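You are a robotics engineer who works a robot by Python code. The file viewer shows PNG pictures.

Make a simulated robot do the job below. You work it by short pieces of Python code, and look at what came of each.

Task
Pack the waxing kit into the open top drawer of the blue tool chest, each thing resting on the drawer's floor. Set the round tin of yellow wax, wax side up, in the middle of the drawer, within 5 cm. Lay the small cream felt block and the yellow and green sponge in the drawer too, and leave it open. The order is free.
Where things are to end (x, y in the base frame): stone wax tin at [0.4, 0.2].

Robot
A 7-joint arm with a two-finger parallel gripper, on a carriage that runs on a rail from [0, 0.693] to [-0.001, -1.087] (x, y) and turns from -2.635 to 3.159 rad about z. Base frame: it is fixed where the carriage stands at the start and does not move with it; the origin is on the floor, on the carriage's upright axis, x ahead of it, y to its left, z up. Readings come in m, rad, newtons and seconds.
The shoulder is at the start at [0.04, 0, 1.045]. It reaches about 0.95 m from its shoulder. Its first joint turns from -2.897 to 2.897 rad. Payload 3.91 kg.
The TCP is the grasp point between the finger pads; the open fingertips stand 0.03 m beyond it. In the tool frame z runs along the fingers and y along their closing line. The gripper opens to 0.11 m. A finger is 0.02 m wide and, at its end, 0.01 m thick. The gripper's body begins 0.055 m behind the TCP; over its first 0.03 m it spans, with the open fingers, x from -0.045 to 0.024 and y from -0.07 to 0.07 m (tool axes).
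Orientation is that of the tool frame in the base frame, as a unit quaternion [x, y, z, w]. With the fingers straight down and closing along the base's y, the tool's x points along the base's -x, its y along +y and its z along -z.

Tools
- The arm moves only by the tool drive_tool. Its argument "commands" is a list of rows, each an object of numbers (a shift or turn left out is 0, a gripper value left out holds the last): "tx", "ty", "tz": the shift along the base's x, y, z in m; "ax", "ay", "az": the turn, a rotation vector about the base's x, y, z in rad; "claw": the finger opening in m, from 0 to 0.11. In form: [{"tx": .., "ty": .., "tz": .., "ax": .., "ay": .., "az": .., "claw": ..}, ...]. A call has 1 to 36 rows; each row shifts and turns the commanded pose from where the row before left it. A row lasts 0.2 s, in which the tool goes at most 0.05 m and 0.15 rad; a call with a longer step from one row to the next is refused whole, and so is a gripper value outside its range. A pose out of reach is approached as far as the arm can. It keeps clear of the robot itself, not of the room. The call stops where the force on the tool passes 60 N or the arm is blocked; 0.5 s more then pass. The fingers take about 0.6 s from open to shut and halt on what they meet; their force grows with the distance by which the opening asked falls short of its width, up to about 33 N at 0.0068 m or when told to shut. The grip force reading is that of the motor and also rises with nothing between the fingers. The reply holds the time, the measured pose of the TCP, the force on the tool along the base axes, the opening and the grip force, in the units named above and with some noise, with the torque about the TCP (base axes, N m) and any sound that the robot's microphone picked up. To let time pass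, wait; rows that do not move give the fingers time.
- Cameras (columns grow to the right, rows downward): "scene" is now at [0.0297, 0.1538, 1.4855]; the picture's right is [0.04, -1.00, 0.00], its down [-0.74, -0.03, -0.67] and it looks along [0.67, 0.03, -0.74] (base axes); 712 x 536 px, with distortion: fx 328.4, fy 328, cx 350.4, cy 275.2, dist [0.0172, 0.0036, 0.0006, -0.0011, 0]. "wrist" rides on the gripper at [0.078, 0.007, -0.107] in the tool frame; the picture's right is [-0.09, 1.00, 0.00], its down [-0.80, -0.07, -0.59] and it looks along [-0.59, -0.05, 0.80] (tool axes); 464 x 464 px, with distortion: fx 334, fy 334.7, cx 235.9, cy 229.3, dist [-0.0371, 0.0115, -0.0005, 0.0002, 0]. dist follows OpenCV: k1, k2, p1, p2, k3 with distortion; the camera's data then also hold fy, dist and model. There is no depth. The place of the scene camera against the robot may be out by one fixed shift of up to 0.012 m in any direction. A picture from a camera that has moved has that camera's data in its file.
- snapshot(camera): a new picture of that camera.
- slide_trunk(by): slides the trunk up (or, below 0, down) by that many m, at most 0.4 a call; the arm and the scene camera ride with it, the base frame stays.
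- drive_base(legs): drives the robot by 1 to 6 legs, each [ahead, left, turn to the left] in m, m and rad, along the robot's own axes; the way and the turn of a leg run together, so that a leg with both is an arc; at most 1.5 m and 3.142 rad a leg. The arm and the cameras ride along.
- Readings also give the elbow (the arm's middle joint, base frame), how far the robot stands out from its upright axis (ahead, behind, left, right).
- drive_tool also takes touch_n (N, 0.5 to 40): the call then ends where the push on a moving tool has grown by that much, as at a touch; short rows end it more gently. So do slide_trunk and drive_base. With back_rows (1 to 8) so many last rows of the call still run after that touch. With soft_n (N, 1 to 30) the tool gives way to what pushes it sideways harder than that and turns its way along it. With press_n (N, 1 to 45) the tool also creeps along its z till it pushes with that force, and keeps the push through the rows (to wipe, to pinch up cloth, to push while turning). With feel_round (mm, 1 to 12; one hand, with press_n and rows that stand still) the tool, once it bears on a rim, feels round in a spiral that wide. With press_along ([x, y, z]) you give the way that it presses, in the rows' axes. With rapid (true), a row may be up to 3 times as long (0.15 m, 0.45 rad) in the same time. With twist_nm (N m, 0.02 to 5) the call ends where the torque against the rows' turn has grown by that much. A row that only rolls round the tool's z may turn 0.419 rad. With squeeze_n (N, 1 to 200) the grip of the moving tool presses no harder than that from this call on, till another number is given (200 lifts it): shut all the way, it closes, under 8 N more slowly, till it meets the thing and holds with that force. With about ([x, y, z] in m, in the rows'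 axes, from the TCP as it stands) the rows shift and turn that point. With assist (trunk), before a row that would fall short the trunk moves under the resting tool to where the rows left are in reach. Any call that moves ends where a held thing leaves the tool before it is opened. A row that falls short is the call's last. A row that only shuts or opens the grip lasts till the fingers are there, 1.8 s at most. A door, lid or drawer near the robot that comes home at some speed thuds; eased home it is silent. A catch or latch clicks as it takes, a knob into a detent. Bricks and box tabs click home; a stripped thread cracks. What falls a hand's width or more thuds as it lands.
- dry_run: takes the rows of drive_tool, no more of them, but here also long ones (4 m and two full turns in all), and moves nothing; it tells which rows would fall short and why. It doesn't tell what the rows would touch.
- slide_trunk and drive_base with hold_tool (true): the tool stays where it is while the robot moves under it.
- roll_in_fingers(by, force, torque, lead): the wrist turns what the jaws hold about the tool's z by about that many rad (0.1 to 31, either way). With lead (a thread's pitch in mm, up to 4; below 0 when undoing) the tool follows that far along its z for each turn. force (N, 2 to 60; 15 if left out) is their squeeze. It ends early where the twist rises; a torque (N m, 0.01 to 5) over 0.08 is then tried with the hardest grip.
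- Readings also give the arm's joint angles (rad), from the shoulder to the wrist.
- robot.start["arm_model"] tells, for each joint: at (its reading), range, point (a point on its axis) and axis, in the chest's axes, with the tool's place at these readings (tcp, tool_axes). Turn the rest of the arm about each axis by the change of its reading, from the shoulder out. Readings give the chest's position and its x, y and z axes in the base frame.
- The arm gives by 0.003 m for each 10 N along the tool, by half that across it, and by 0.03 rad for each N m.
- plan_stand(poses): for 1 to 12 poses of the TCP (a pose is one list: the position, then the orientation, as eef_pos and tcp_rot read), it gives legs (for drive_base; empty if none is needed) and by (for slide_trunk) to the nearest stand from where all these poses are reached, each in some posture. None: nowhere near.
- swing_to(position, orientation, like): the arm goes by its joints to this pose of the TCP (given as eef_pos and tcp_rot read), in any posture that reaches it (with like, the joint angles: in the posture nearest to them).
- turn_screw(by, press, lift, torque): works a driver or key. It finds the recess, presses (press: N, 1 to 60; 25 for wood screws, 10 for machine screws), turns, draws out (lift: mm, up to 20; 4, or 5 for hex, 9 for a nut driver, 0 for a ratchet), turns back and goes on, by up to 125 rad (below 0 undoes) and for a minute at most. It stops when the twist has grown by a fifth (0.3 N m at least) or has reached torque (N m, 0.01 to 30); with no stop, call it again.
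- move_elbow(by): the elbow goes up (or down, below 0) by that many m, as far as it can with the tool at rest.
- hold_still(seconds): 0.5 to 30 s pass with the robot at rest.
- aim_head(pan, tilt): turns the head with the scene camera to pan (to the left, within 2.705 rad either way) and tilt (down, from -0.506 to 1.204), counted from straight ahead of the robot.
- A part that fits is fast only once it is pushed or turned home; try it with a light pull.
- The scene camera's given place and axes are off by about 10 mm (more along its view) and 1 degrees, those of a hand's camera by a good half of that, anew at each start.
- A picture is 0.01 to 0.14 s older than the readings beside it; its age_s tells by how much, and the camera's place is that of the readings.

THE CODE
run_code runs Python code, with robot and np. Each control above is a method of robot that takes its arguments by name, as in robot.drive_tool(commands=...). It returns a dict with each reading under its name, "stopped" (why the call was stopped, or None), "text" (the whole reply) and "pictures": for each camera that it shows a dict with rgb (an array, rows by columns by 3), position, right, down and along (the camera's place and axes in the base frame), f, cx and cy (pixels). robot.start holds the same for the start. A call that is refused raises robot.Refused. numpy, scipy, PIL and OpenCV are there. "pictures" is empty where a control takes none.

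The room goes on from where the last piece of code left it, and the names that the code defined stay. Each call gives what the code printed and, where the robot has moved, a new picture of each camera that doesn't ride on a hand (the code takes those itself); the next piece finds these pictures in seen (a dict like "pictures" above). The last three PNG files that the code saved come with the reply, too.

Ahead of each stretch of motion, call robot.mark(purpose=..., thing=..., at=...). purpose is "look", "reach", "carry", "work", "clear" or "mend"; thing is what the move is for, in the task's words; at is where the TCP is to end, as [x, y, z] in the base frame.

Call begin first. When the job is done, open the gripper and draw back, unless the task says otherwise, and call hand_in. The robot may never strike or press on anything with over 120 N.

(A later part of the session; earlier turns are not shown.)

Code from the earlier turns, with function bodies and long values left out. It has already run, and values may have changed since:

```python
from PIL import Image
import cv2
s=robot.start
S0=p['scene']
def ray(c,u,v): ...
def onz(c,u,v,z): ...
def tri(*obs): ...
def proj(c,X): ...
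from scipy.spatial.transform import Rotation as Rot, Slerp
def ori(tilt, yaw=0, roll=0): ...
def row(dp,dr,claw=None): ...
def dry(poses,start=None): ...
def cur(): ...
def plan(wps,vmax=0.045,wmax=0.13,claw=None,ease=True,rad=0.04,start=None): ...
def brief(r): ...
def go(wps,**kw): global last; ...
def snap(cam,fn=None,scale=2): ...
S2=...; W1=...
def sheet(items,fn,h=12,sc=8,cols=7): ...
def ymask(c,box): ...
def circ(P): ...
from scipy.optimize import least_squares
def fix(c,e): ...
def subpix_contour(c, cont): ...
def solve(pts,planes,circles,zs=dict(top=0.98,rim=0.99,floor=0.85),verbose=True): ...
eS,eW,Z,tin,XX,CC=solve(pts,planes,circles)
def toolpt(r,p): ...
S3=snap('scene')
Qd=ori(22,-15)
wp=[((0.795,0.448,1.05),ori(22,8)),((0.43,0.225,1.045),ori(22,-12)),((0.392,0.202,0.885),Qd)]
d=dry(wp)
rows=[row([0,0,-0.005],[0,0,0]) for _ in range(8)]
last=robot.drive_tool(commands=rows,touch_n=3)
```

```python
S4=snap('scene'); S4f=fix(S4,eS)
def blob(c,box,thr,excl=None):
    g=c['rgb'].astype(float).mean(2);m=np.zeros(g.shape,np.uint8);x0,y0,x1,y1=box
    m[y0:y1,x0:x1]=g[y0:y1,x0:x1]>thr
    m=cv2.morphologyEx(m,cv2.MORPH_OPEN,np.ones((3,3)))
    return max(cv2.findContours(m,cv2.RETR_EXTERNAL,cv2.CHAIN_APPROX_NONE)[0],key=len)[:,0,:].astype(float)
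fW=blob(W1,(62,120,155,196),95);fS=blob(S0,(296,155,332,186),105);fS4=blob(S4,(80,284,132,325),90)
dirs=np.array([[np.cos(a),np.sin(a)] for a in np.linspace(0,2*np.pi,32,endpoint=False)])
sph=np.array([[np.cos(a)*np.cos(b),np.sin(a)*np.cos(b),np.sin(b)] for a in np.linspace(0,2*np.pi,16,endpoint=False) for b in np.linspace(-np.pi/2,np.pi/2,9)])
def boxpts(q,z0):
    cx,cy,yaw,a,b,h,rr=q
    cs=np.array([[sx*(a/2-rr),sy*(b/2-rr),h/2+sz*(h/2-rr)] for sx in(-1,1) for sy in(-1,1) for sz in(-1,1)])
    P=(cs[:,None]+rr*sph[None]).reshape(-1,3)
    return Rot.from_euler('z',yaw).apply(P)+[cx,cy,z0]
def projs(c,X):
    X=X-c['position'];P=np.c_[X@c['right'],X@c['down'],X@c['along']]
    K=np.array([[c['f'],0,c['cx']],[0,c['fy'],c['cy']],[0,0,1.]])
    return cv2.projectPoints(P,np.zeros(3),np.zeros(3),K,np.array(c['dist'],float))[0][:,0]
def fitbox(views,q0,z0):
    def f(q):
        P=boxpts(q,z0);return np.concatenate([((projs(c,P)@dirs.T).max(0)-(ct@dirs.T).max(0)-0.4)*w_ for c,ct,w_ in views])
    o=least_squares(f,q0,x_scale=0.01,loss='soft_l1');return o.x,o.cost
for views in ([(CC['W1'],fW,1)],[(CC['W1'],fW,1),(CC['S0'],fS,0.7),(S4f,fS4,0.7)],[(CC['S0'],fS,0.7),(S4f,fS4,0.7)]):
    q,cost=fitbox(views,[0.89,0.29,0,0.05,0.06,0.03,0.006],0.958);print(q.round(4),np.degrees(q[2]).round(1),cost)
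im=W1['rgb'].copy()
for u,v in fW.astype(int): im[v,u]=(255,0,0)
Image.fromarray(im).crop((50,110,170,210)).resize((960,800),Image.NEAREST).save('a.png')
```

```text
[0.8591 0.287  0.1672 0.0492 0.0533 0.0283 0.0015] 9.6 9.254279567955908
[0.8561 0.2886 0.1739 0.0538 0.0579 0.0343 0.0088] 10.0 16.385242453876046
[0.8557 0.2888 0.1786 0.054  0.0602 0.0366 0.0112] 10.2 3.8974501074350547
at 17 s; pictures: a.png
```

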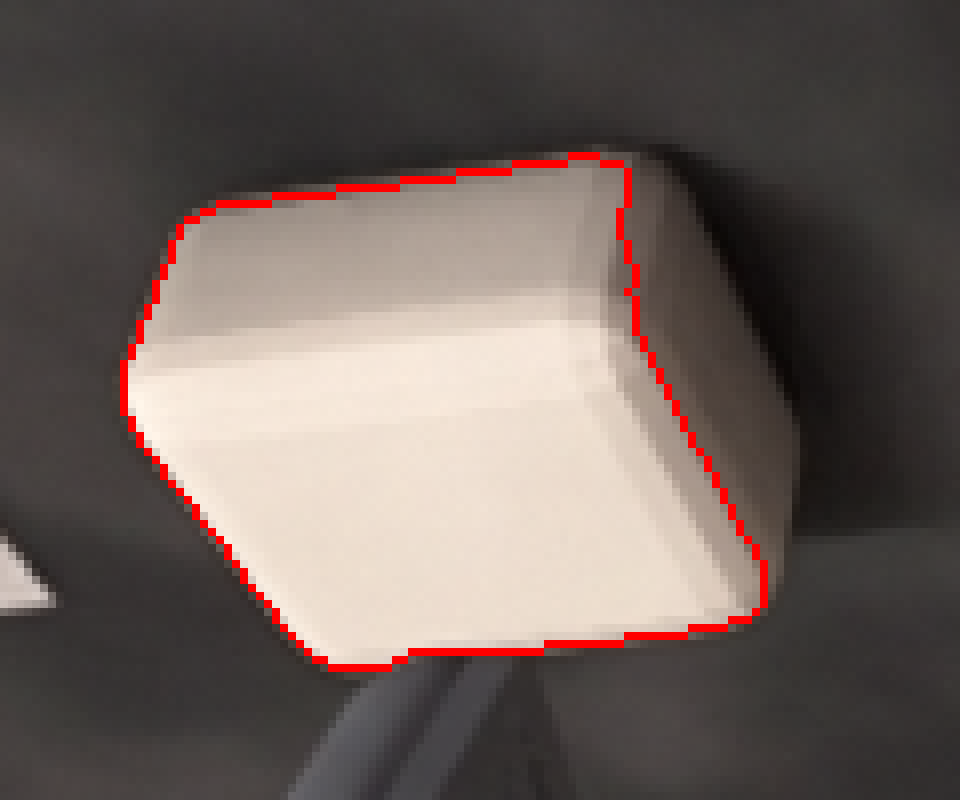

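```python
Qf=ori(28,10)
P0,Q0=cur()
up=(P0+[0.005,0.003,0.13],ori(22,-14))
wp=[up,((0.50,0.225,1.07),ori(24,-7)),((0.815,0.282,1.05),Qf)]
d=dry(wp+[((0.846,0.287,0.993),Qf)]);print(d['text'])
robot.mark(purpose='clear',thing='round tin of yellow wax',at=list(map(float,up[0])))
last=robot.drive_tool(commands=[row([0,0,0],[0,0,0],0.11)]); brief(last)
W7=snap('wrist','b.png')
if last['width']>0.105 and d['text'].startswith('every'):
    robot.mark(purpose='reach',thing='small cream felt block',at=[0.846,0.287,0.993])
    rows=plan(wp,vmax=0.043,rad=0.05)
    for i,r_ in enumerate(rows): r_['claw']=0.11 if i<6 else 0.092
    last=robot.drive_tool(commands=rows); brief(last)
    W8=snap('wrist','a.png'); rW8=last
```

```text
every row is in reach
{'stopped': None, 'clock': 18.2, 'eef_pos': [0.3925, 0.2021, 0.8695], 'tcp_rot': [0.124, 0.973, -0.025, 0.192], 'ft_force': [-0.2, 0.1, -0.5], 'width': 0.1097, 'finger_force': 0.0, 'joint angles': [0.304, 0.314, 0.037, 2.55, 0.049, -0.11, -0.068], 'elbow': [0.1854, 0.255, 1.3958], 'robot x, y, heading': [-0.0004, 0.3009, -0.002], 'chest position': [0.001, 0.2991, 1.0459]}
['mean force: [-0.07, -0.06, 0.01]', "joints allow a turn about the tool's z of: [4.538, -4.538]"]
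{'stopped': None, 'clock': 21.8, 'eef_pos': [0.8166, 0.2827, 1.0504], 'tcp_rot': [-0.082, 0.967, 0.021, 0.239], 'ft_force': [-0.7, 1.0, 0.2], 'width': 0.0919, 'finger_force': 0.1, 'joint angles': [0.091, 0.902, 0.105, 0.831, 0.024, 0.935, -0.225], 'elbow': [0.3594, 0.275, 1.2524], 'robot x, y, heading': [-0.0003, 0.3009, -0.002], 'chest position': [0.0009, 0.2989, 1.0459]}
["joints allow a turn about the tool's z of: [3.491, -2.967]"]
at 22 s; pictures: scene, b.png, a.png
```

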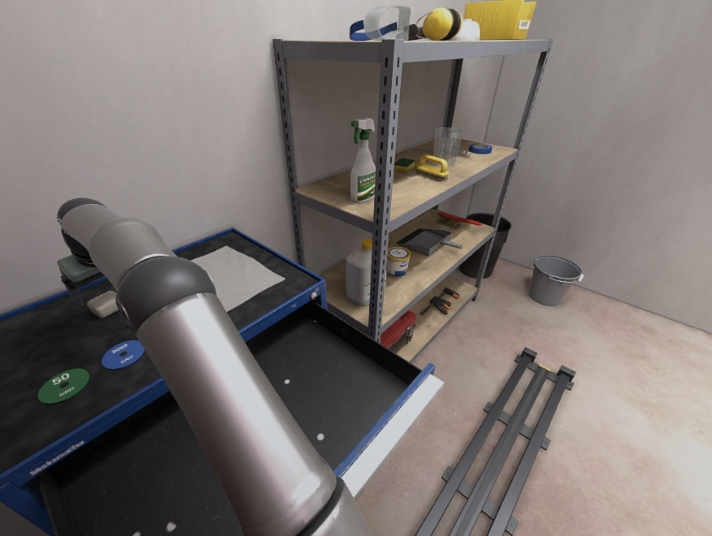

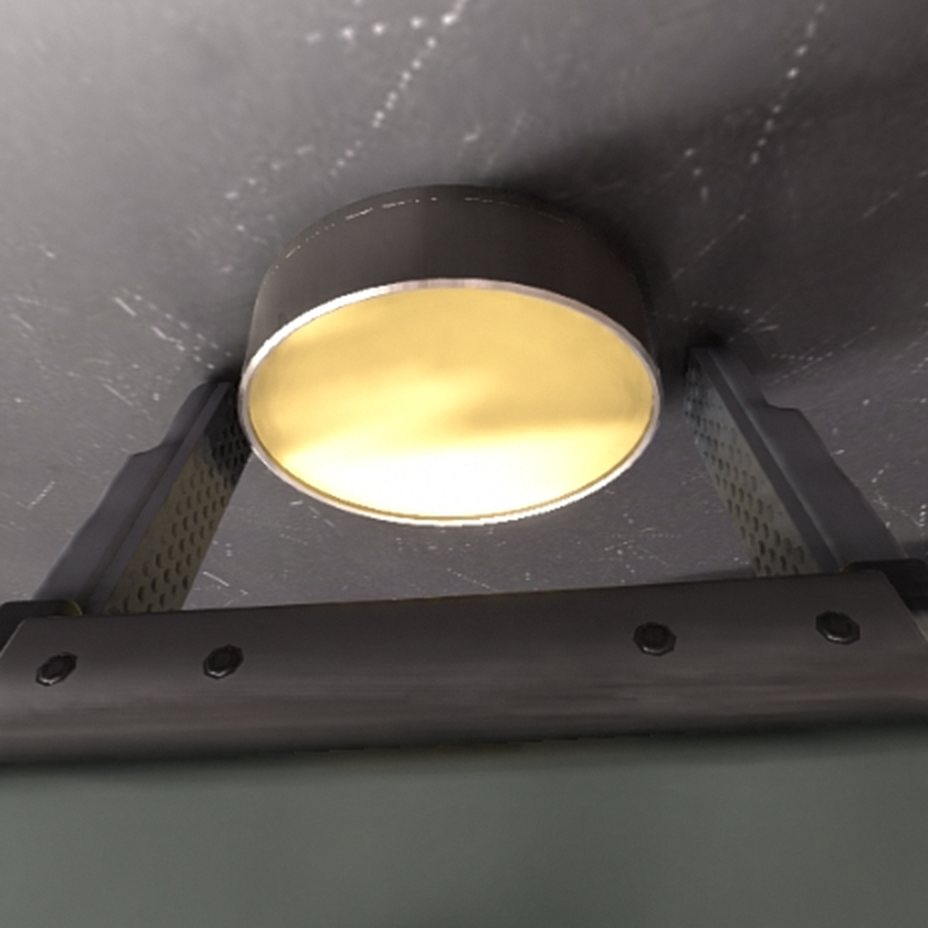

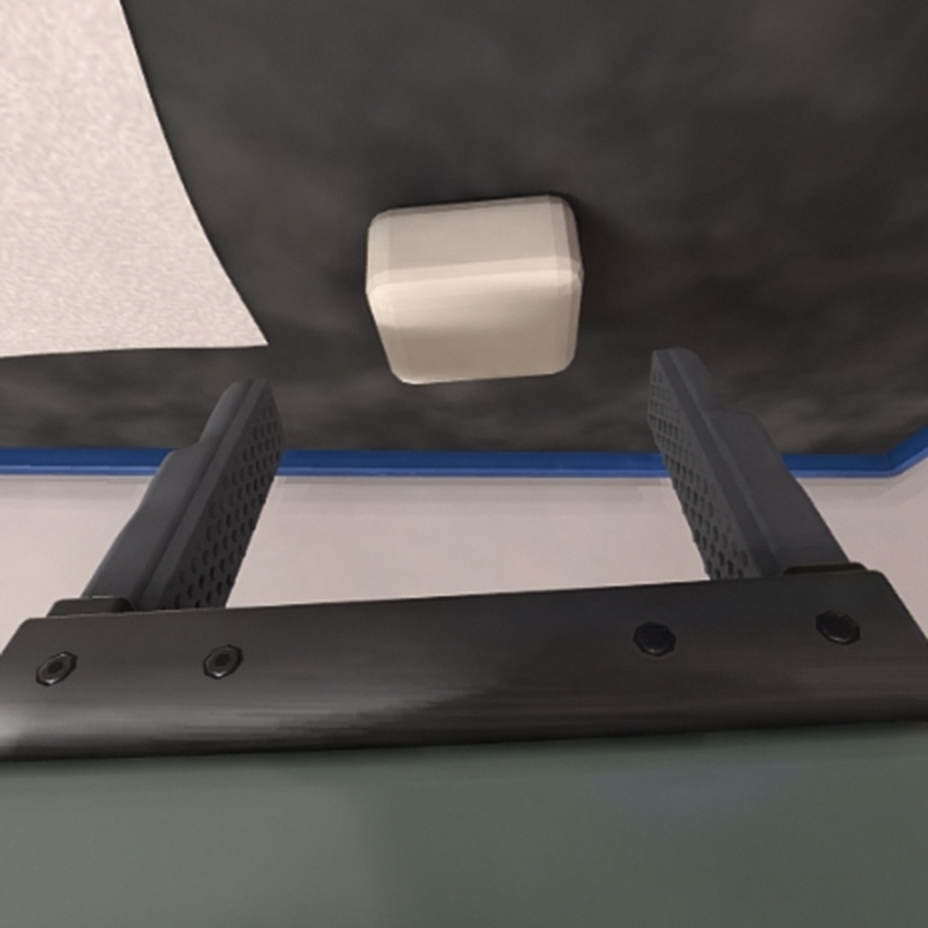

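```python
W8f=fix(W8,eW)
f8=blob(W8,(170,85,305,200),90)
q,cost=fitbox([(W8f,f8,1),(CC['S0'],fS,0.7),(S4f,fS4,0.7)],q,0.958);print(q.round(4),np.degrees(q[2]).round(1),cost)
yawf=np.degrees(q[2]);Qf=ori(28,yawf)
zT=0.994
G=np.array([q[0],q[1],zT])-np.array([np.cos(q[2]),np.sin(q[2]),0])*(zT-0.976)*np.tan(np.radians(28))
print(G)
if np.linalg.norm(G[:2]-[0.846,0.287])<0.012:
    go([(G,Qf)],vmax=0.02)
    W9=snap('wrist','a.png')
```

```text
[0.854  0.29   0.1673 0.0482 0.0606 0.038  0.009 ] 9.6 9.159133871087771
[0.84456708 0.28837525 0.994     ]
{'stopped': None, 'clock': 23.2, 'eef_pos': [0.8421, 0.2882, 0.9939], 'tcp_rot': [-0.082, 0.967, 0.021, 0.239], 'ft_force': [-0.2, -0.2, -0.5], 'width': 0.0919, 'finger_force': 0.1, 'joint angles': [0.072, 1.052, 0.098, 0.695, 0.017, 0.92, -0.22], 'elbow': [0.3853, 0.282, 1.2018], 'robot x, y, heading': [-0.0004, 0.3008, -0.002], 'chest position': [0.0008, 0.299, 1.0459]}
["joints allow a turn about the tool's z of: [3.491, -2.967]"]
at 23 s; pictures: scene, a.png
```

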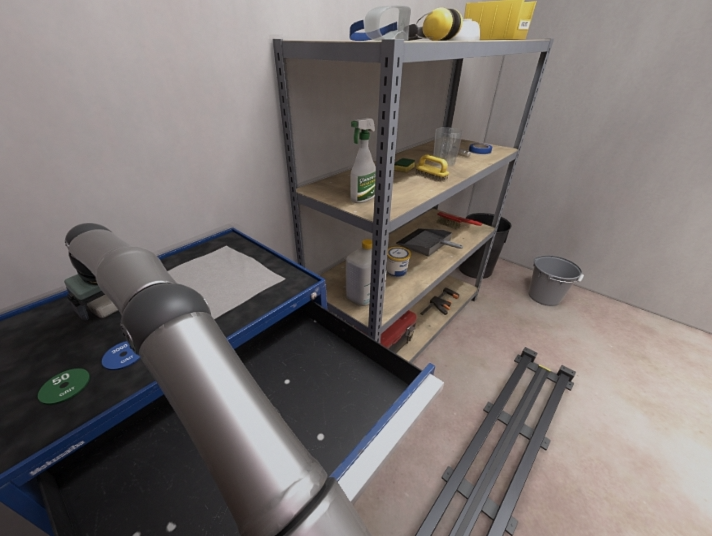

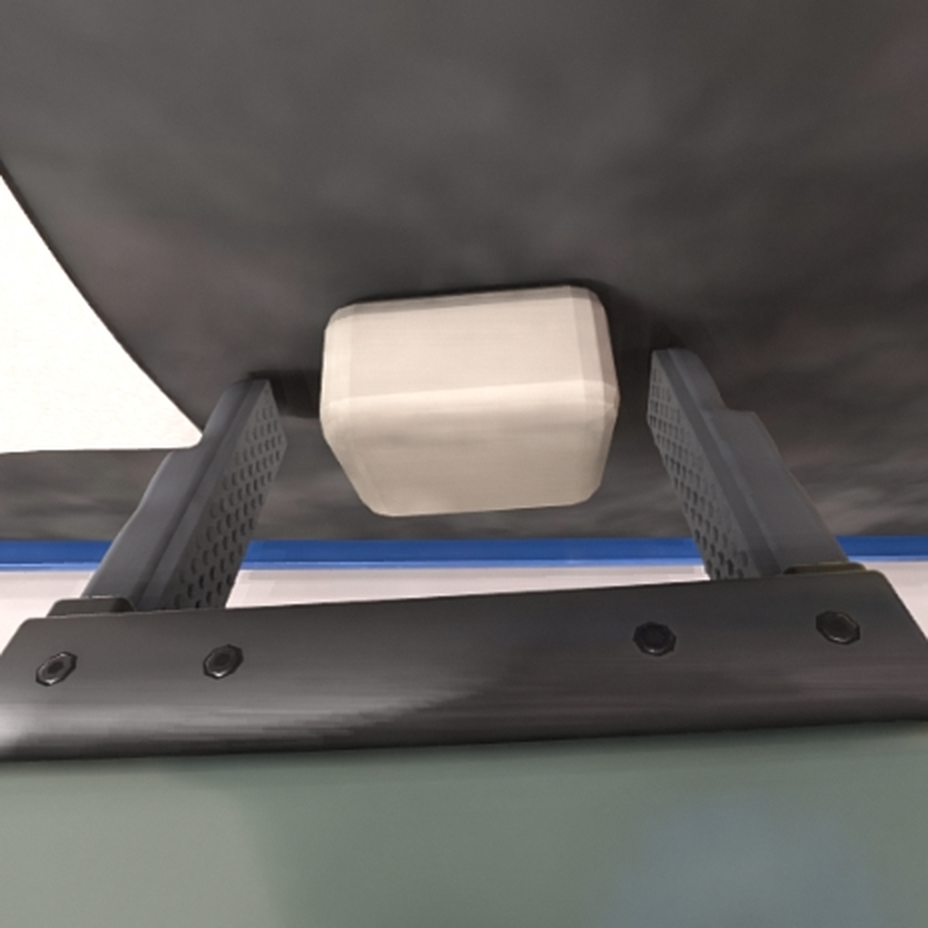

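```python
last=robot.drive_tool(commands=[row([0,0,0],[0,0,0],0.0)],squeeze_n=15); brief(last)
rGf=last; W10=snap('wrist','b.png')
if 0.045<last['width']<0.066:
    Qp=ori(28,7)
    wp=[((0.815,0.289,1.05),ori(28,9.6)),((0.465,0.345,1.045),ori(28,7.5)),((0.44,0.35,0.884),Qp)]
    d=dry(wp+[((0.44,0.35,0.865),Qp)]);print(d['text'])
    if d['text'].startswith('every'):
        robot.mark(purpose='carry',thing='small cream felt block',at=[0.44,0.35,0.871])
        go(wp,vmax=0.042,rad=0.05)
        if last['stopped'] is None and last['width']>0.045:
            last=robot.drive_tool(commands=[row([0,0,-0.004],[0,0,0]) for _ in range(5)],touch_n=2.5); brief(last)
        W11=snap('wrist','a.png')
```

```text
{'stopped': None, 'clock': 27.5, 'eef_pos': [0.8424, 0.2881, 0.9939], 'tcp_rot': [-0.082, 0.967, 0.021, 0.241], 'ft_force': [0.4, 0.0, 1.8], 'width': 0.0337, 'finger_force': 9.2, 'joint angles': [0.072, 1.051, 0.098, 0.7, 0.017, 0.913, -0.22], 'elbow': [0.3878, 0.2801, 1.2018], 'robot x, y, heading': [-0.0004, 0.3009, -0.002], 'chest position': [0.0009, 0.299, 1.0459]}
['mean force: [0.14, 0.1, 0.26]', "joints allow a turn about the tool's z of: [3.491, -2.967]"]
at 27 s; pictures: scene, b.png
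```

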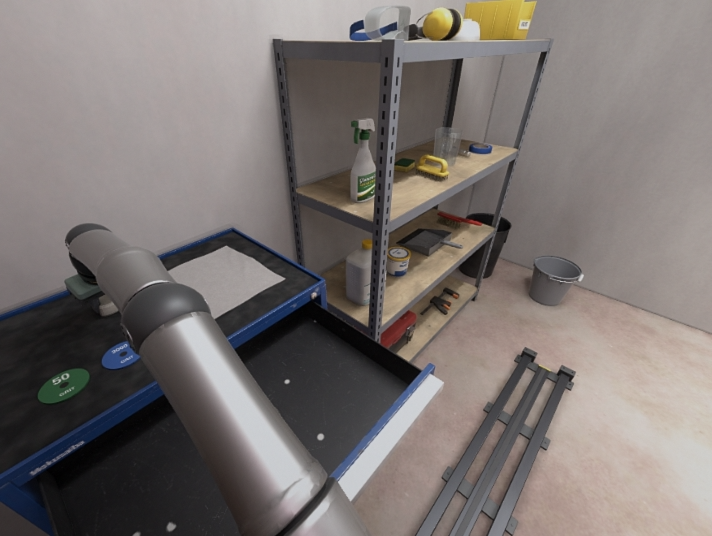

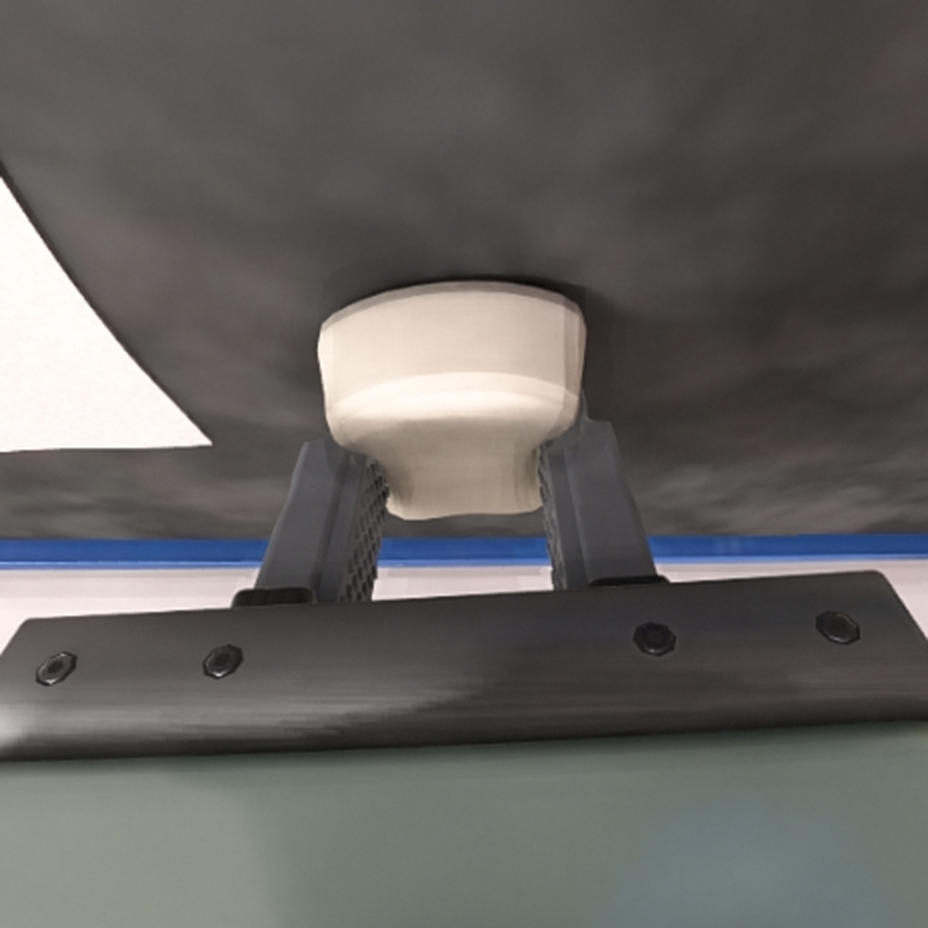

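```python
Qp=ori(28,7)
wp=[((0.815,0.289,1.05),ori(28,9.6)),((0.465,0.345,1.045),ori(28,7.5)),((0.44,0.35,0.884),Qp)]
d=dry(wp+[((0.44,0.35,0.865),Qp)]);print(d['text'])
if d['text'].startswith('every'):
    robot.mark(purpose='carry',thing='small cream felt block',at=[0.44,0.35,0.871])
    go(wp,vmax=0.042,rad=0.05,claw=0.038)
    W11=snap('wrist','a.png')
```

```text
every row is in reach
{'stopped': None, 'clock': 30.9, 'eef_pos': [0.4423, 0.3516, 0.8837], 'tcp_rot': [-0.059, 0.968, 0.014, 0.244], 'ft_force': [-0.7, -0.3, 0.6], 'width': 0.0399, 'finger_force': 6.7, 'joint angles': [-0.178, 0.325, -0.056, 2.489, -0.093, -0.164, 0.101], 'elbow': [0.1958, 0.325, 1.3943], 'robot x, y, heading': [-0.0004, 0.3008, -0.002], 'chest position': [0.0008, 0.2989, 1.0459]}
["joints allow a turn about the tool's z of: [4.538, -4.538]"]
at 31 s; pictures: scene, a.png
```

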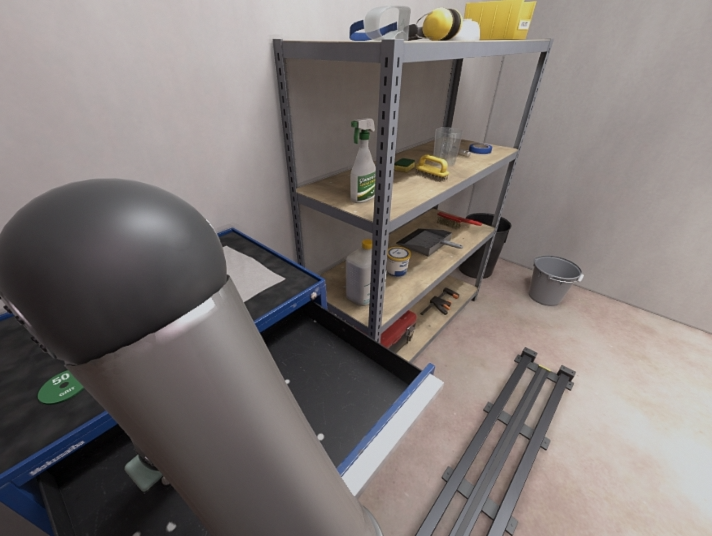

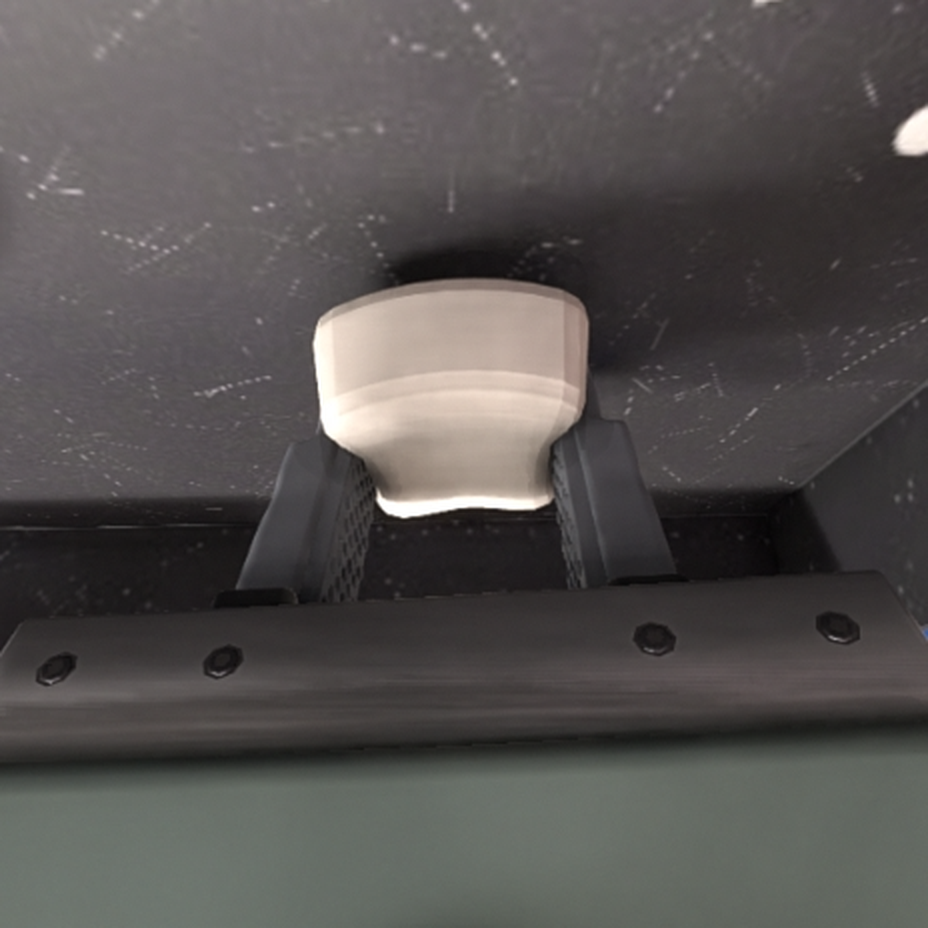

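```python
last=robot.drive_tool(commands=[row([0,0,-0.0045],[0,0,0]) for _ in range(3)],touch_n=2.5); brief(last)
S1f,S2f,S0f=CC['S1'],CC['S2'],CC['S0']
print('mid FR',tri((S2f,516.5,148.3),(S1f,495.2,162)))
print('tape',tri((S2f,480.3,146.3),(S1f,453,158.5)))
print('top FR',tri((S2f,552,38.7),(S1f,529.5,39)))
print('top FL',tri((S2f,392,39.7),(S1f,294,39)))
print('bottle base front',tri((S2f,362,201),(S0f,650,190)))
Image.fromarray(S2['rgb']).crop((280,100,540,250)).resize((1560,900),Image.BICUBIC).save('a.png')
for z in (1.0,1.02,1.04,1.06):
    print(z,'FL',onz(S2f,388,221,z).round(3),'BL',onz(S2f,298,188,z).round(3),'FR',onz(S2f,516.5,148.3,z).round(3),'S0 front',onz(S0f,690,239,z).round(3),'sponge',onz(S2f,405,165,z+0.015).round(3),'brush',onz(S2f,433,176,z).round(3),'bottle',onz(S2f,362,197,z).round(3),'cup',onz(S2f,446,163,z).round(3))
```

```text
{'stopped': None, 'clock': 31.8, 'eef_pos': [0.4413, 0.3503, 0.8706], 'tcp_rot': [-0.059, 0.968, 0.014, 0.243], 'ft_force': [0.0, -0.4, 1.7], 'width': 0.04, 'finger_force': 6.4, 'joint angles': [-0.18, 0.367, -0.059, 2.492, -0.089, -0.208, 0.098], 'elbow': [0.2087, 0.3282, 1.3884], 'robot x, y, heading': [-0.0004, 0.3009, -0.002], 'chest position': [0.0009, 0.299, 1.0459]}
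["joints allow a turn about the tool's z of: [5.061, -4.887]"]
mid FR (array([ 0.5766, -1.6709,  1.0077]), [0.0029, 0.0029])
tape (array([ 0.7013, -1.4604,  1.0422]), [0.0017, 0.0017])
top FR (array([ 0.5485, -1.6168,  1.4966]), [0.0012, 0.0012])
top FL (array([ 0.5693, -0.4251,  1.4987]), [0.0004, 0.0004])
bottle base front (array([ 0.7226, -0.5129,  1.0249]), [0.0011, 0.0011])
1.0 FL [ 0.586 -0.488  1.   ] BL [ 1.049 -0.487  1.   ] FR [ 0.59  -1.712  1.   ] S0 front [ 0.582 -0.533  1.   ] sponge [ 0.865 -1.002  1.015] brush [ 0.705 -0.992  1.   ] bottle [ 0.788 -0.591  1.   ] cup [ 0.756 -1.206  1.   ]
1.02 FL [ 0.563 -0.454  1.02 ] BL [ 1.007 -0.454  1.02 ] FR [ 0.567 -1.629  1.02 ] S0 front [ 0.559 -0.505  1.02 ] sponge [ 0.829 -0.946  1.035] brush [ 0.677 -0.938  1.02 ] bottle [ 0.757 -0.553  1.02 ] cup [ 0.726 -1.143  1.02 ]
1.04 FL [ 0.539 -0.42   1.04 ] BL [ 0.965 -0.42   1.04 ] FR [ 0.543 -1.546  1.04 ] S0 front [ 0.536 -0.476  1.04 ] sponge [ 0.794 -0.889  1.055] brush [ 0.649 -0.884  1.04 ] bottle [ 0.725 -0.515  1.04 ] cup [ 0.696 -1.081  1.04 ]
1.06 FL [ 0.516 -0.386  1.06 ] BL [ 0.923 -0.386  1.06 ] FR [ 0.52  -1.463  1.06 ] S0 front [ 0.513 -0.447  1.06 ] sponge [ 0.758 -0.833  1.075] brush [ 0.621 -0.83   1.06 ] bottle [ 0.694 -0.477  1.06 ] cup [ 0.666 -1.018  1.06 ]
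at 32 s; pictures: scene, a.png
```

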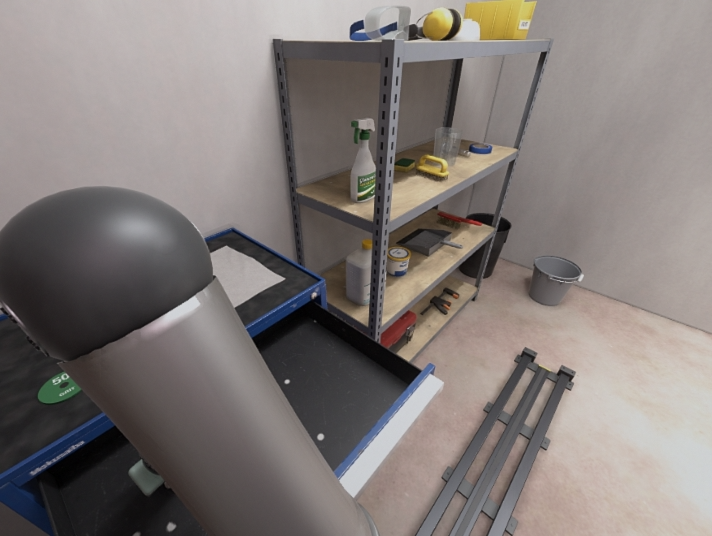

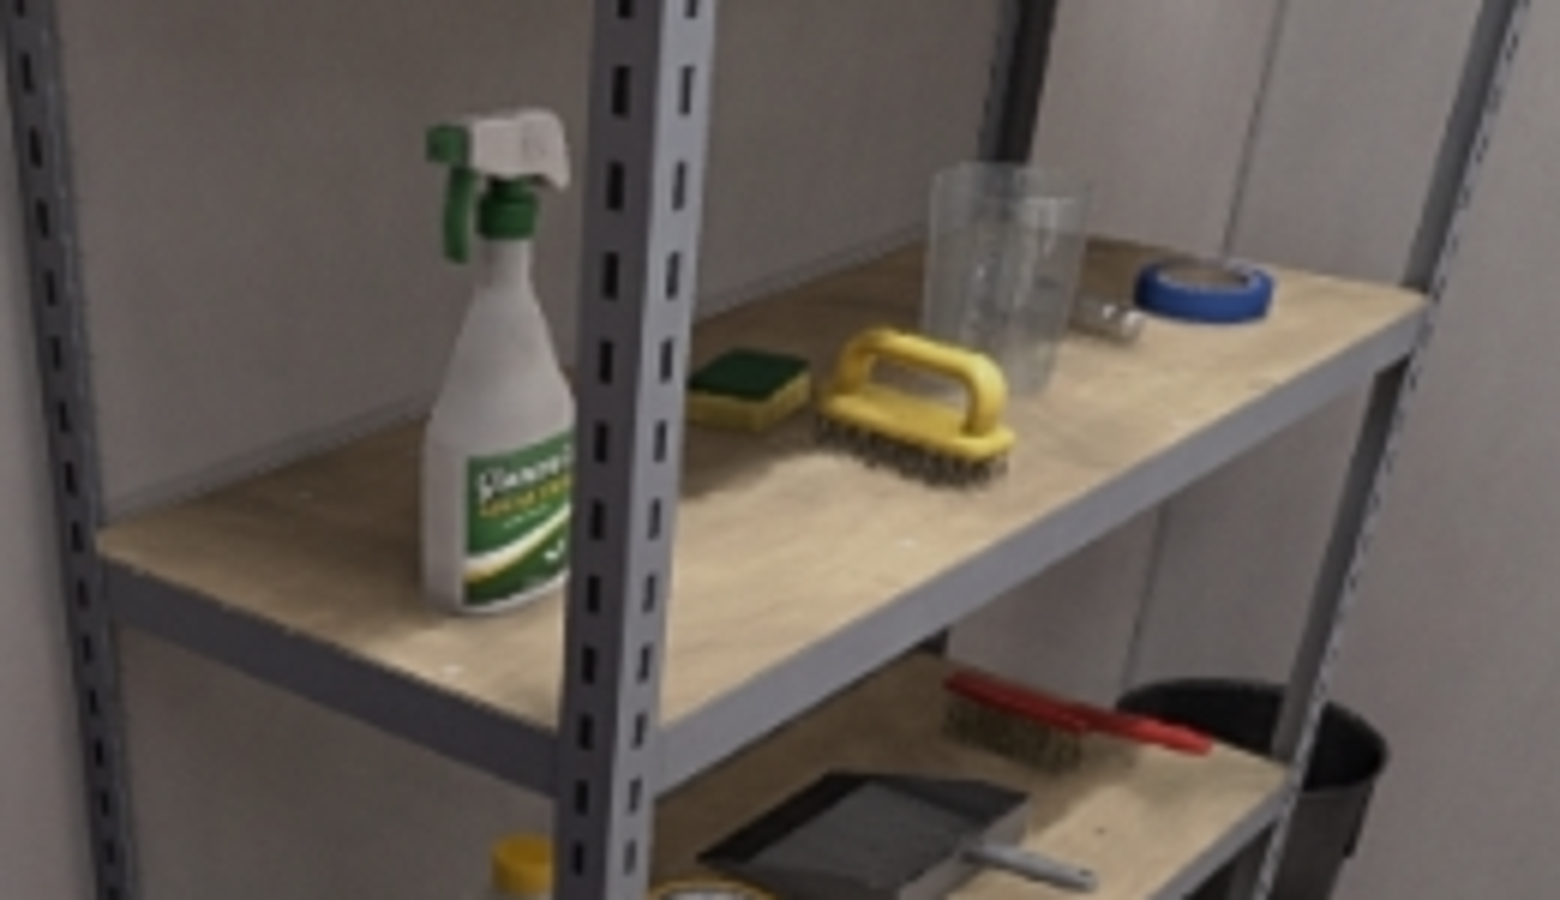

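```python
imgs=[S2['rgb'],S3['rgb'],S4['rgb'],seen['scene']['rgb']]+[snap('scene')['rgb'] for _ in range(3)]
avg=np.mean(imgs,0)
Image.fromarray(np.clip(avg*1.4,0,255).astype(np.uint8)).crop((385,145,465,190)).resize((1600,900),Image.BICUBIC).save('a.png')
cs=np.array([(690,385),(735,348),(810,360),(765,400)])/6+[280,100]-0.5
Pc=np.array([onz(S2f,u,v,1.055) for u,v in cs]);print(Pc.round(3),Pc.mean(0))
for i in range(4):
    d_=Pc[(i+1)%4]-Pc[i];print(np.linalg.norm(d_).round(3),np.degrees(np.arctan2(d_[1],d_[0])).round(1))
for n,(u,v,z) in dict(b_back=(820,440,1.025),b_front=(975,487,1.025),b_front2=(1008,470,1.025),top1=(875,330,1.115),top2=(980,355,1.115)).items():
    print(n,onz(S2f,u/6+279.5,v/6+99.5,z).round(3))
```

```text
[[ 0.84  -0.875  1.055]
 [ 0.868 -0.975  1.055]
 [ 0.807 -0.987  1.055]
 [ 0.778 -0.881  1.055]] [ 0.8232832  -0.92947655  1.055     ]
0.104 -74.0
0.062 -169.3
0.109 105.5
0.062 6.3
b_back [ 0.747 -0.912  1.025]
b_front [ 0.613 -0.898  1.025]
b_front2 [ 0.612 -0.945  1.025]
top1 [ 0.704 -0.894  1.115]
top2 [ 0.62  -0.889  1.115]
at 32 s; pictures: a.png
```

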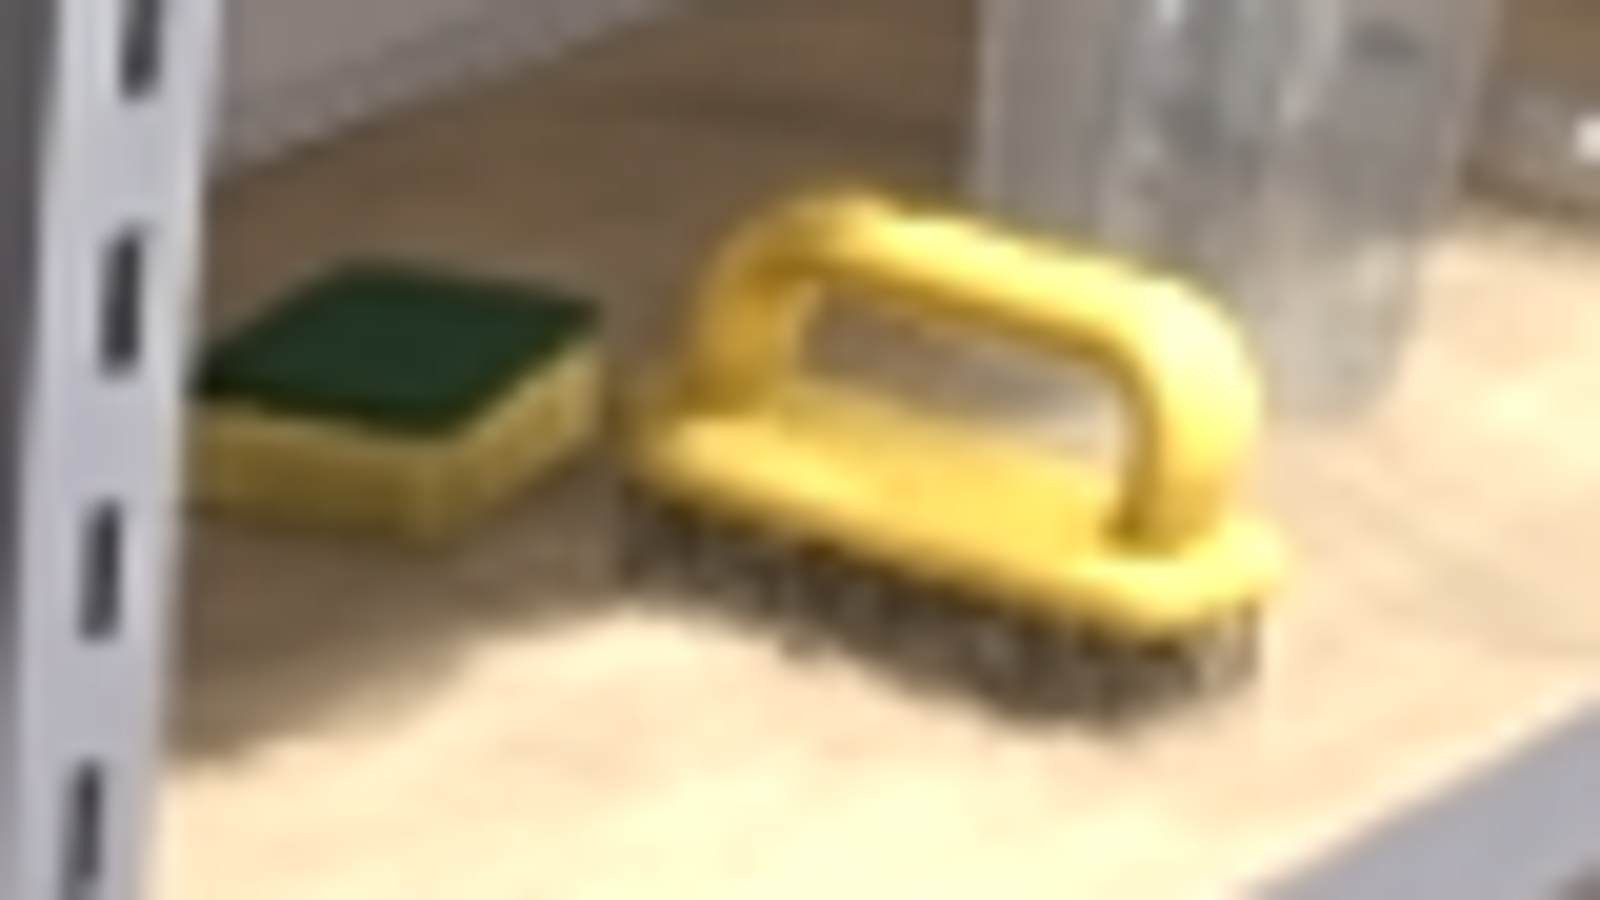

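```python
P0,Q0=cur()
wp=[(P0+[-0.012,-0.002,0.11],ori(28,5)),((0.42,0.20,1.05),ori(32,-18))]
d=dry(wp);print(d['text'])
robot.mark(purpose='clear',thing='small cream felt block',at=[0.42,0.20,1.05])
last=robot.drive_tool(commands=[row([0,0,0],[0,0,0],0.10)]); brief(last)
W12=snap('wrist','b.png')
if last['width']>0.095 and d['text'].startswith('every'):
    go(wp,vmax=0.04,rad=0.05)
    W13=snap('wrist','a.png'); rW13=last
    print(last['stands out'])
```

```text
every row is in reach
{'stopped': None, 'clock': 32.6, 'eef_pos': [0.4418, 0.3498, 0.8695], 'tcp_rot': [-0.055, 0.969, 0.014, 0.242], 'ft_force': [-0.6, 0.4, 0.7], 'width': 0.1, 'finger_force': 0.1, 'joint angles': [-0.19, 0.37, -0.066, 2.492, -0.077, -0.209, 0.098], 'elbow': [0.2116, 0.3299, 1.3856], 'robot x, y, heading': [-0.0004, 0.3009, -0.002], 'chest position': [0.001, 0.2989, 1.0459]}
['mean force: [-0.25, 0.26, 0.77]', "joints allow a turn about the tool's z of: [5.061, -4.887]"]
{'stopped': None, 'clock': 34.6, 'eef_pos': [0.4186, 0.2008, 1.0498], 'tcp_rot': [0.146, 0.95, -0.042, 0.273], 'ft_force': [0.0, -0.3, 0.2], 'width': 0.1, 'finger_force': 0.1, 'joint angles': [0.028, -0.145, -0.195, 2.414, -0.22, 0.319, 0.267], 'elbow': [0.021, 0.2927, 1.4233], 'robot x, y, heading': [-0.0004, 0.3009, -0.002], 'chest position': [0.0009, 0.299, 1.0459]}
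["joints allow a turn about the tool's z of: [4.014, -4.189]"]
[0.459, 0.209, 0.602, 1.598]
at 35 s; pictures: scene, b.png, a.png
```

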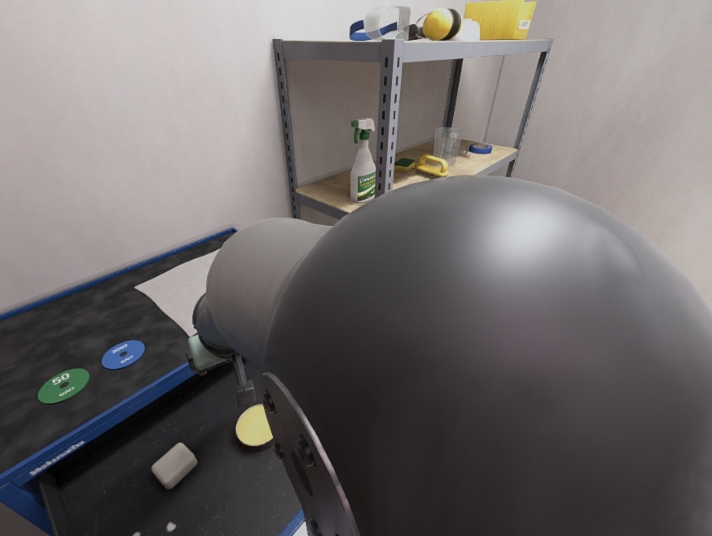

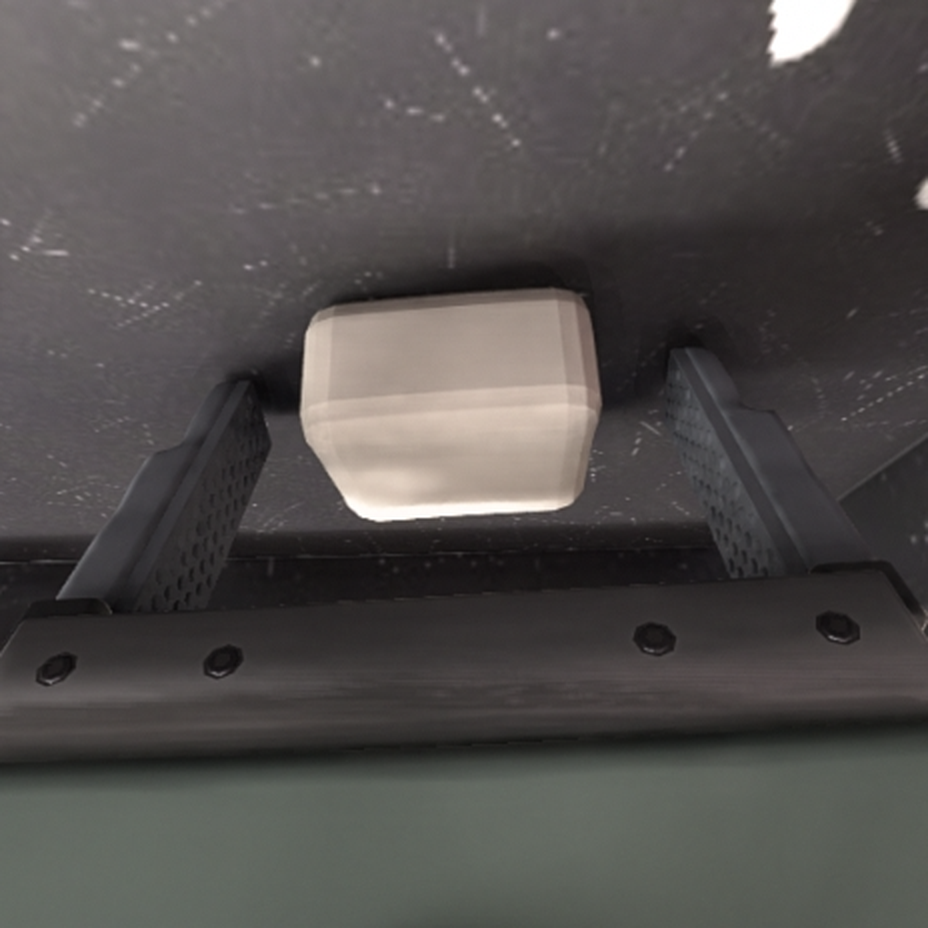

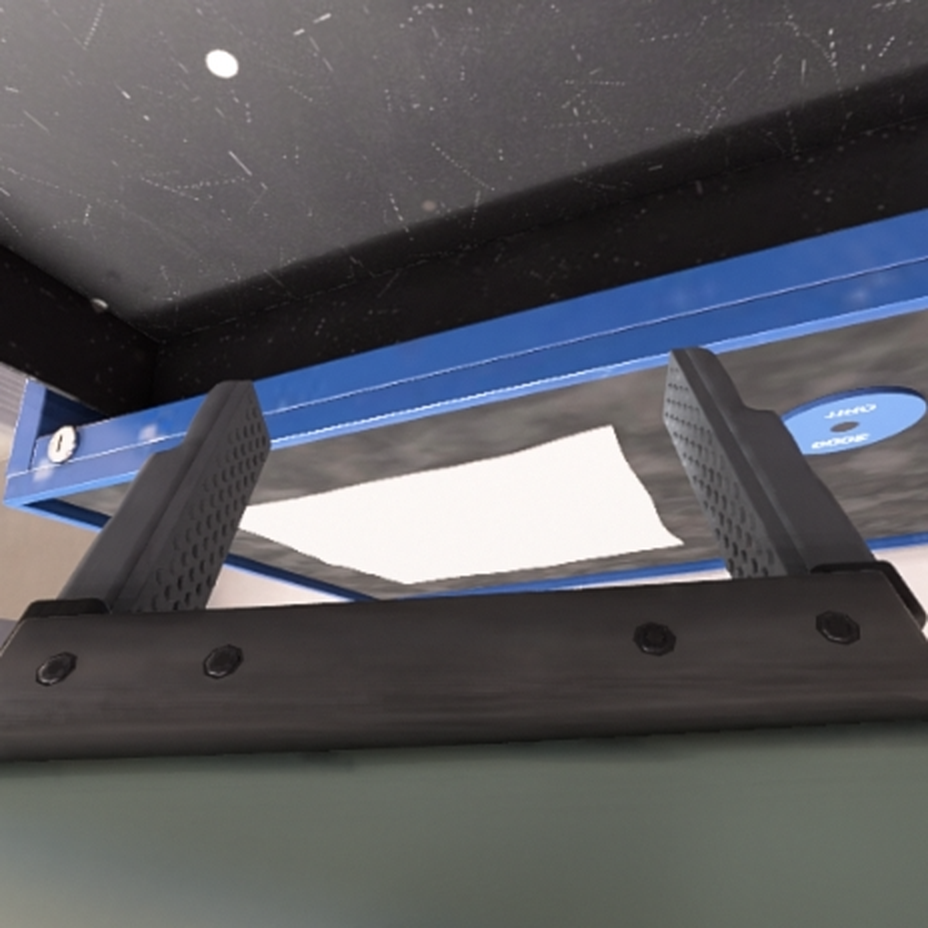

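```python
for yb in (-0.70,-0.78,-0.85):
    off=np.array([0,0.3009-yb,0])
    for t,yaw in ((40,-60),(40,-68),(40,-75),(35,-65),(45,-70)):
        Q=ori(t,yaw);G=np.array([0.817,-0.905,1.056])+off
        pre=G-Q.apply([0,0,0.06])+[0,0,0.03]
        print(yb,t,yaw,dry([(np.array([0.55,-0.85,1.14])+off,ori(35,-35)),(pre,Q),(G,Q)])['text'][:190])
# hand size from the first picture
R0=s
for z in (1.33,1.35,1.37): print(z,onz(S0f,592,88,z).round(3)-s['eef_pos'],onz(S0f,606,60,z).round(3)-s['eef_pos'])
```

```text
-0.7 40 -60 every row is in reach
-0.7 40 -68 would fall short: row 2, 3 (row 2: the arm is stretched; short by 0.011 m and 0.017 rad; the last pose is in reach with the trunk moved by 0.05 m; with assist the robot looks for a place fro
-0.7 40 -75 would fall short: row 2, 3 (row 2: the arm is stretched; short by 0.025 m and 0.07 rad; no clear posture reaches the last pose from here; it does with the tool turned by [0.105, -0.384, 0.33
-0.7 35 -65 would fall short: row 2, 3 (row 2: the arm is stretched; short by 0.016 m and 0.035 rad; no clear posture reaches the last pose from here; it does with the tool turned by [0.175, -0.384, 0.2
-0.7 45 -70 would fall short: row 2, 3 (row 2: the arm is stretched; short by 0.006 m and 0.017 rad; the last pose is in reach with the trunk moved by 0.05 m; with assist the robot looks for a place fro
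-0.78 40 -60 every row is in reach
-0.78 40 -68 would fall short: row 2, 3 (row 2: the arm is stretched; short by 0.011 m and 0.017 rad; the last pose is in reach with the trunk moved by 0.05 m; with assist the robot looks for a place fro
-0.78 40 -75 would fall short: row 2, 3 (row 2: the arm is stretched; short by 0.026 m and 0.07 rad; no clear posture reaches the last pose from here; it does with the tool turned by [0.105, -0.384, 0.33
-0.78 35 -65 would fall short: row 2, 3 (row 2: the arm is stretched; short by 0.013 m and 0.035 rad; the last pose is in reach with the trunk moved by 0.05 m; with assist the robot looks for a place fro
-0.78 45 -70 would fall short: row 2 (row 2: the arm is stretched; short by 0.007 m and 0.017 rad; the last pose is in reach with the trunk moved by 0.05 m; with assist the robot looks for a place from w
-0.85 40 -60 every row is in reach
-0.85 40 -68 would fall short: row 2, 3 (row 2: the arm is stretched; short by 0.016 m and 0.035 rad; the last pose is in reach with the trunk moved by 0.05 m; with assist the robot looks for a place fro
-0.85 40 -75 would fall short: row 2, 3 (row 2: the arm is stretched; short by 0.031 m and 0.087 rad; no clear posture reaches the last pose from here; it does with the tool turned by [0.105, -0.384, 0.3
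-0.85 35 -65 would fall short: row 2, 3 (row 2: the arm is stretched; short by 0.017 m and 0.035 rad; the last pose is in reach with the trunk moved by 0.05 m; with assist the robot looks for a place fro
-0.85 45 -70 would fall short: row 2, 3 (row 2: the arm is stretched; short by 0.013 m and 0.035 rad; the last pose is in reach with the trunk moved by 0.05 m; with assist the robot looks for a place fro
1.33 [0.0175 0.0521 0.0761] [ 0.1145 -0.0059  0.0761]
1.35 [-0.0405  0.0871  0.0961] [0.0425 0.0371 0.0961]
1.37 [-0.0985  0.1221  0.1161] [-0.0295  0.0811  0.1161]
at 35 s; pictures: scene
```

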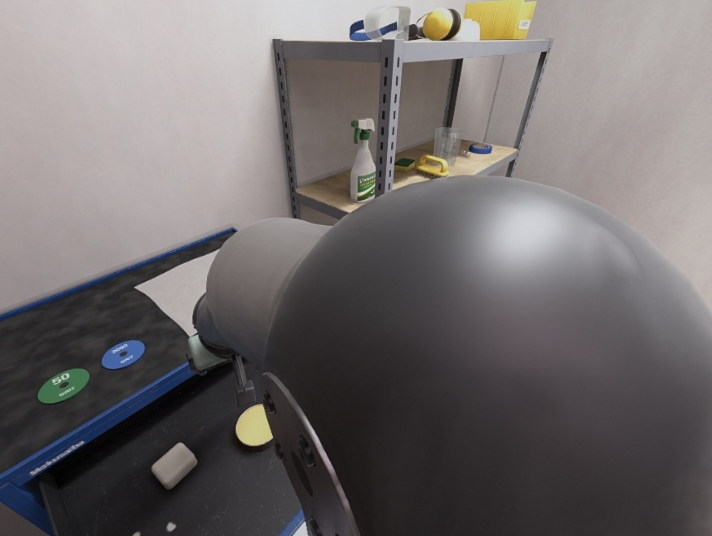

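```python
robot.mark(purpose='look',thing='yellow and green sponge',at=last['eef_pos'])
last=robot.aim_head(pan=-0.1,tilt=0.72)
S5=snap('scene','b.png')
robot.mark(purpose='reach',thing='yellow and green sponge',at=[0.817,-0.905,1.056])
last=robot.drive_base(legs=[[0,-1.07,0]]); brief(last)
S6=snap('scene','a.png'); W14=snap('wrist','c.png',1)
```

```text
{'stopped': None, 'clock': 41.5, 'eef_pos': [0.4159, -0.8813, 1.0493], 'tcp_rot': [0.156, 0.948, -0.045, 0.272], 'ft_force': [-0.1, 0.4, 0.3], 'width': 0.1, 'finger_force': 0.1, 'joint angles': [0.03, -0.145, -0.192, 2.414, -0.223, 0.318, 0.272], 'elbow': [0.0208, -0.7792, 1.4271], 'robot x, y, heading': [0.002, -0.7741, -0.019], 'chest position': [-0.0001, -0.7749, 1.0458]}
at 41 s; pictures: scene, b.png, a.png, c.png
```

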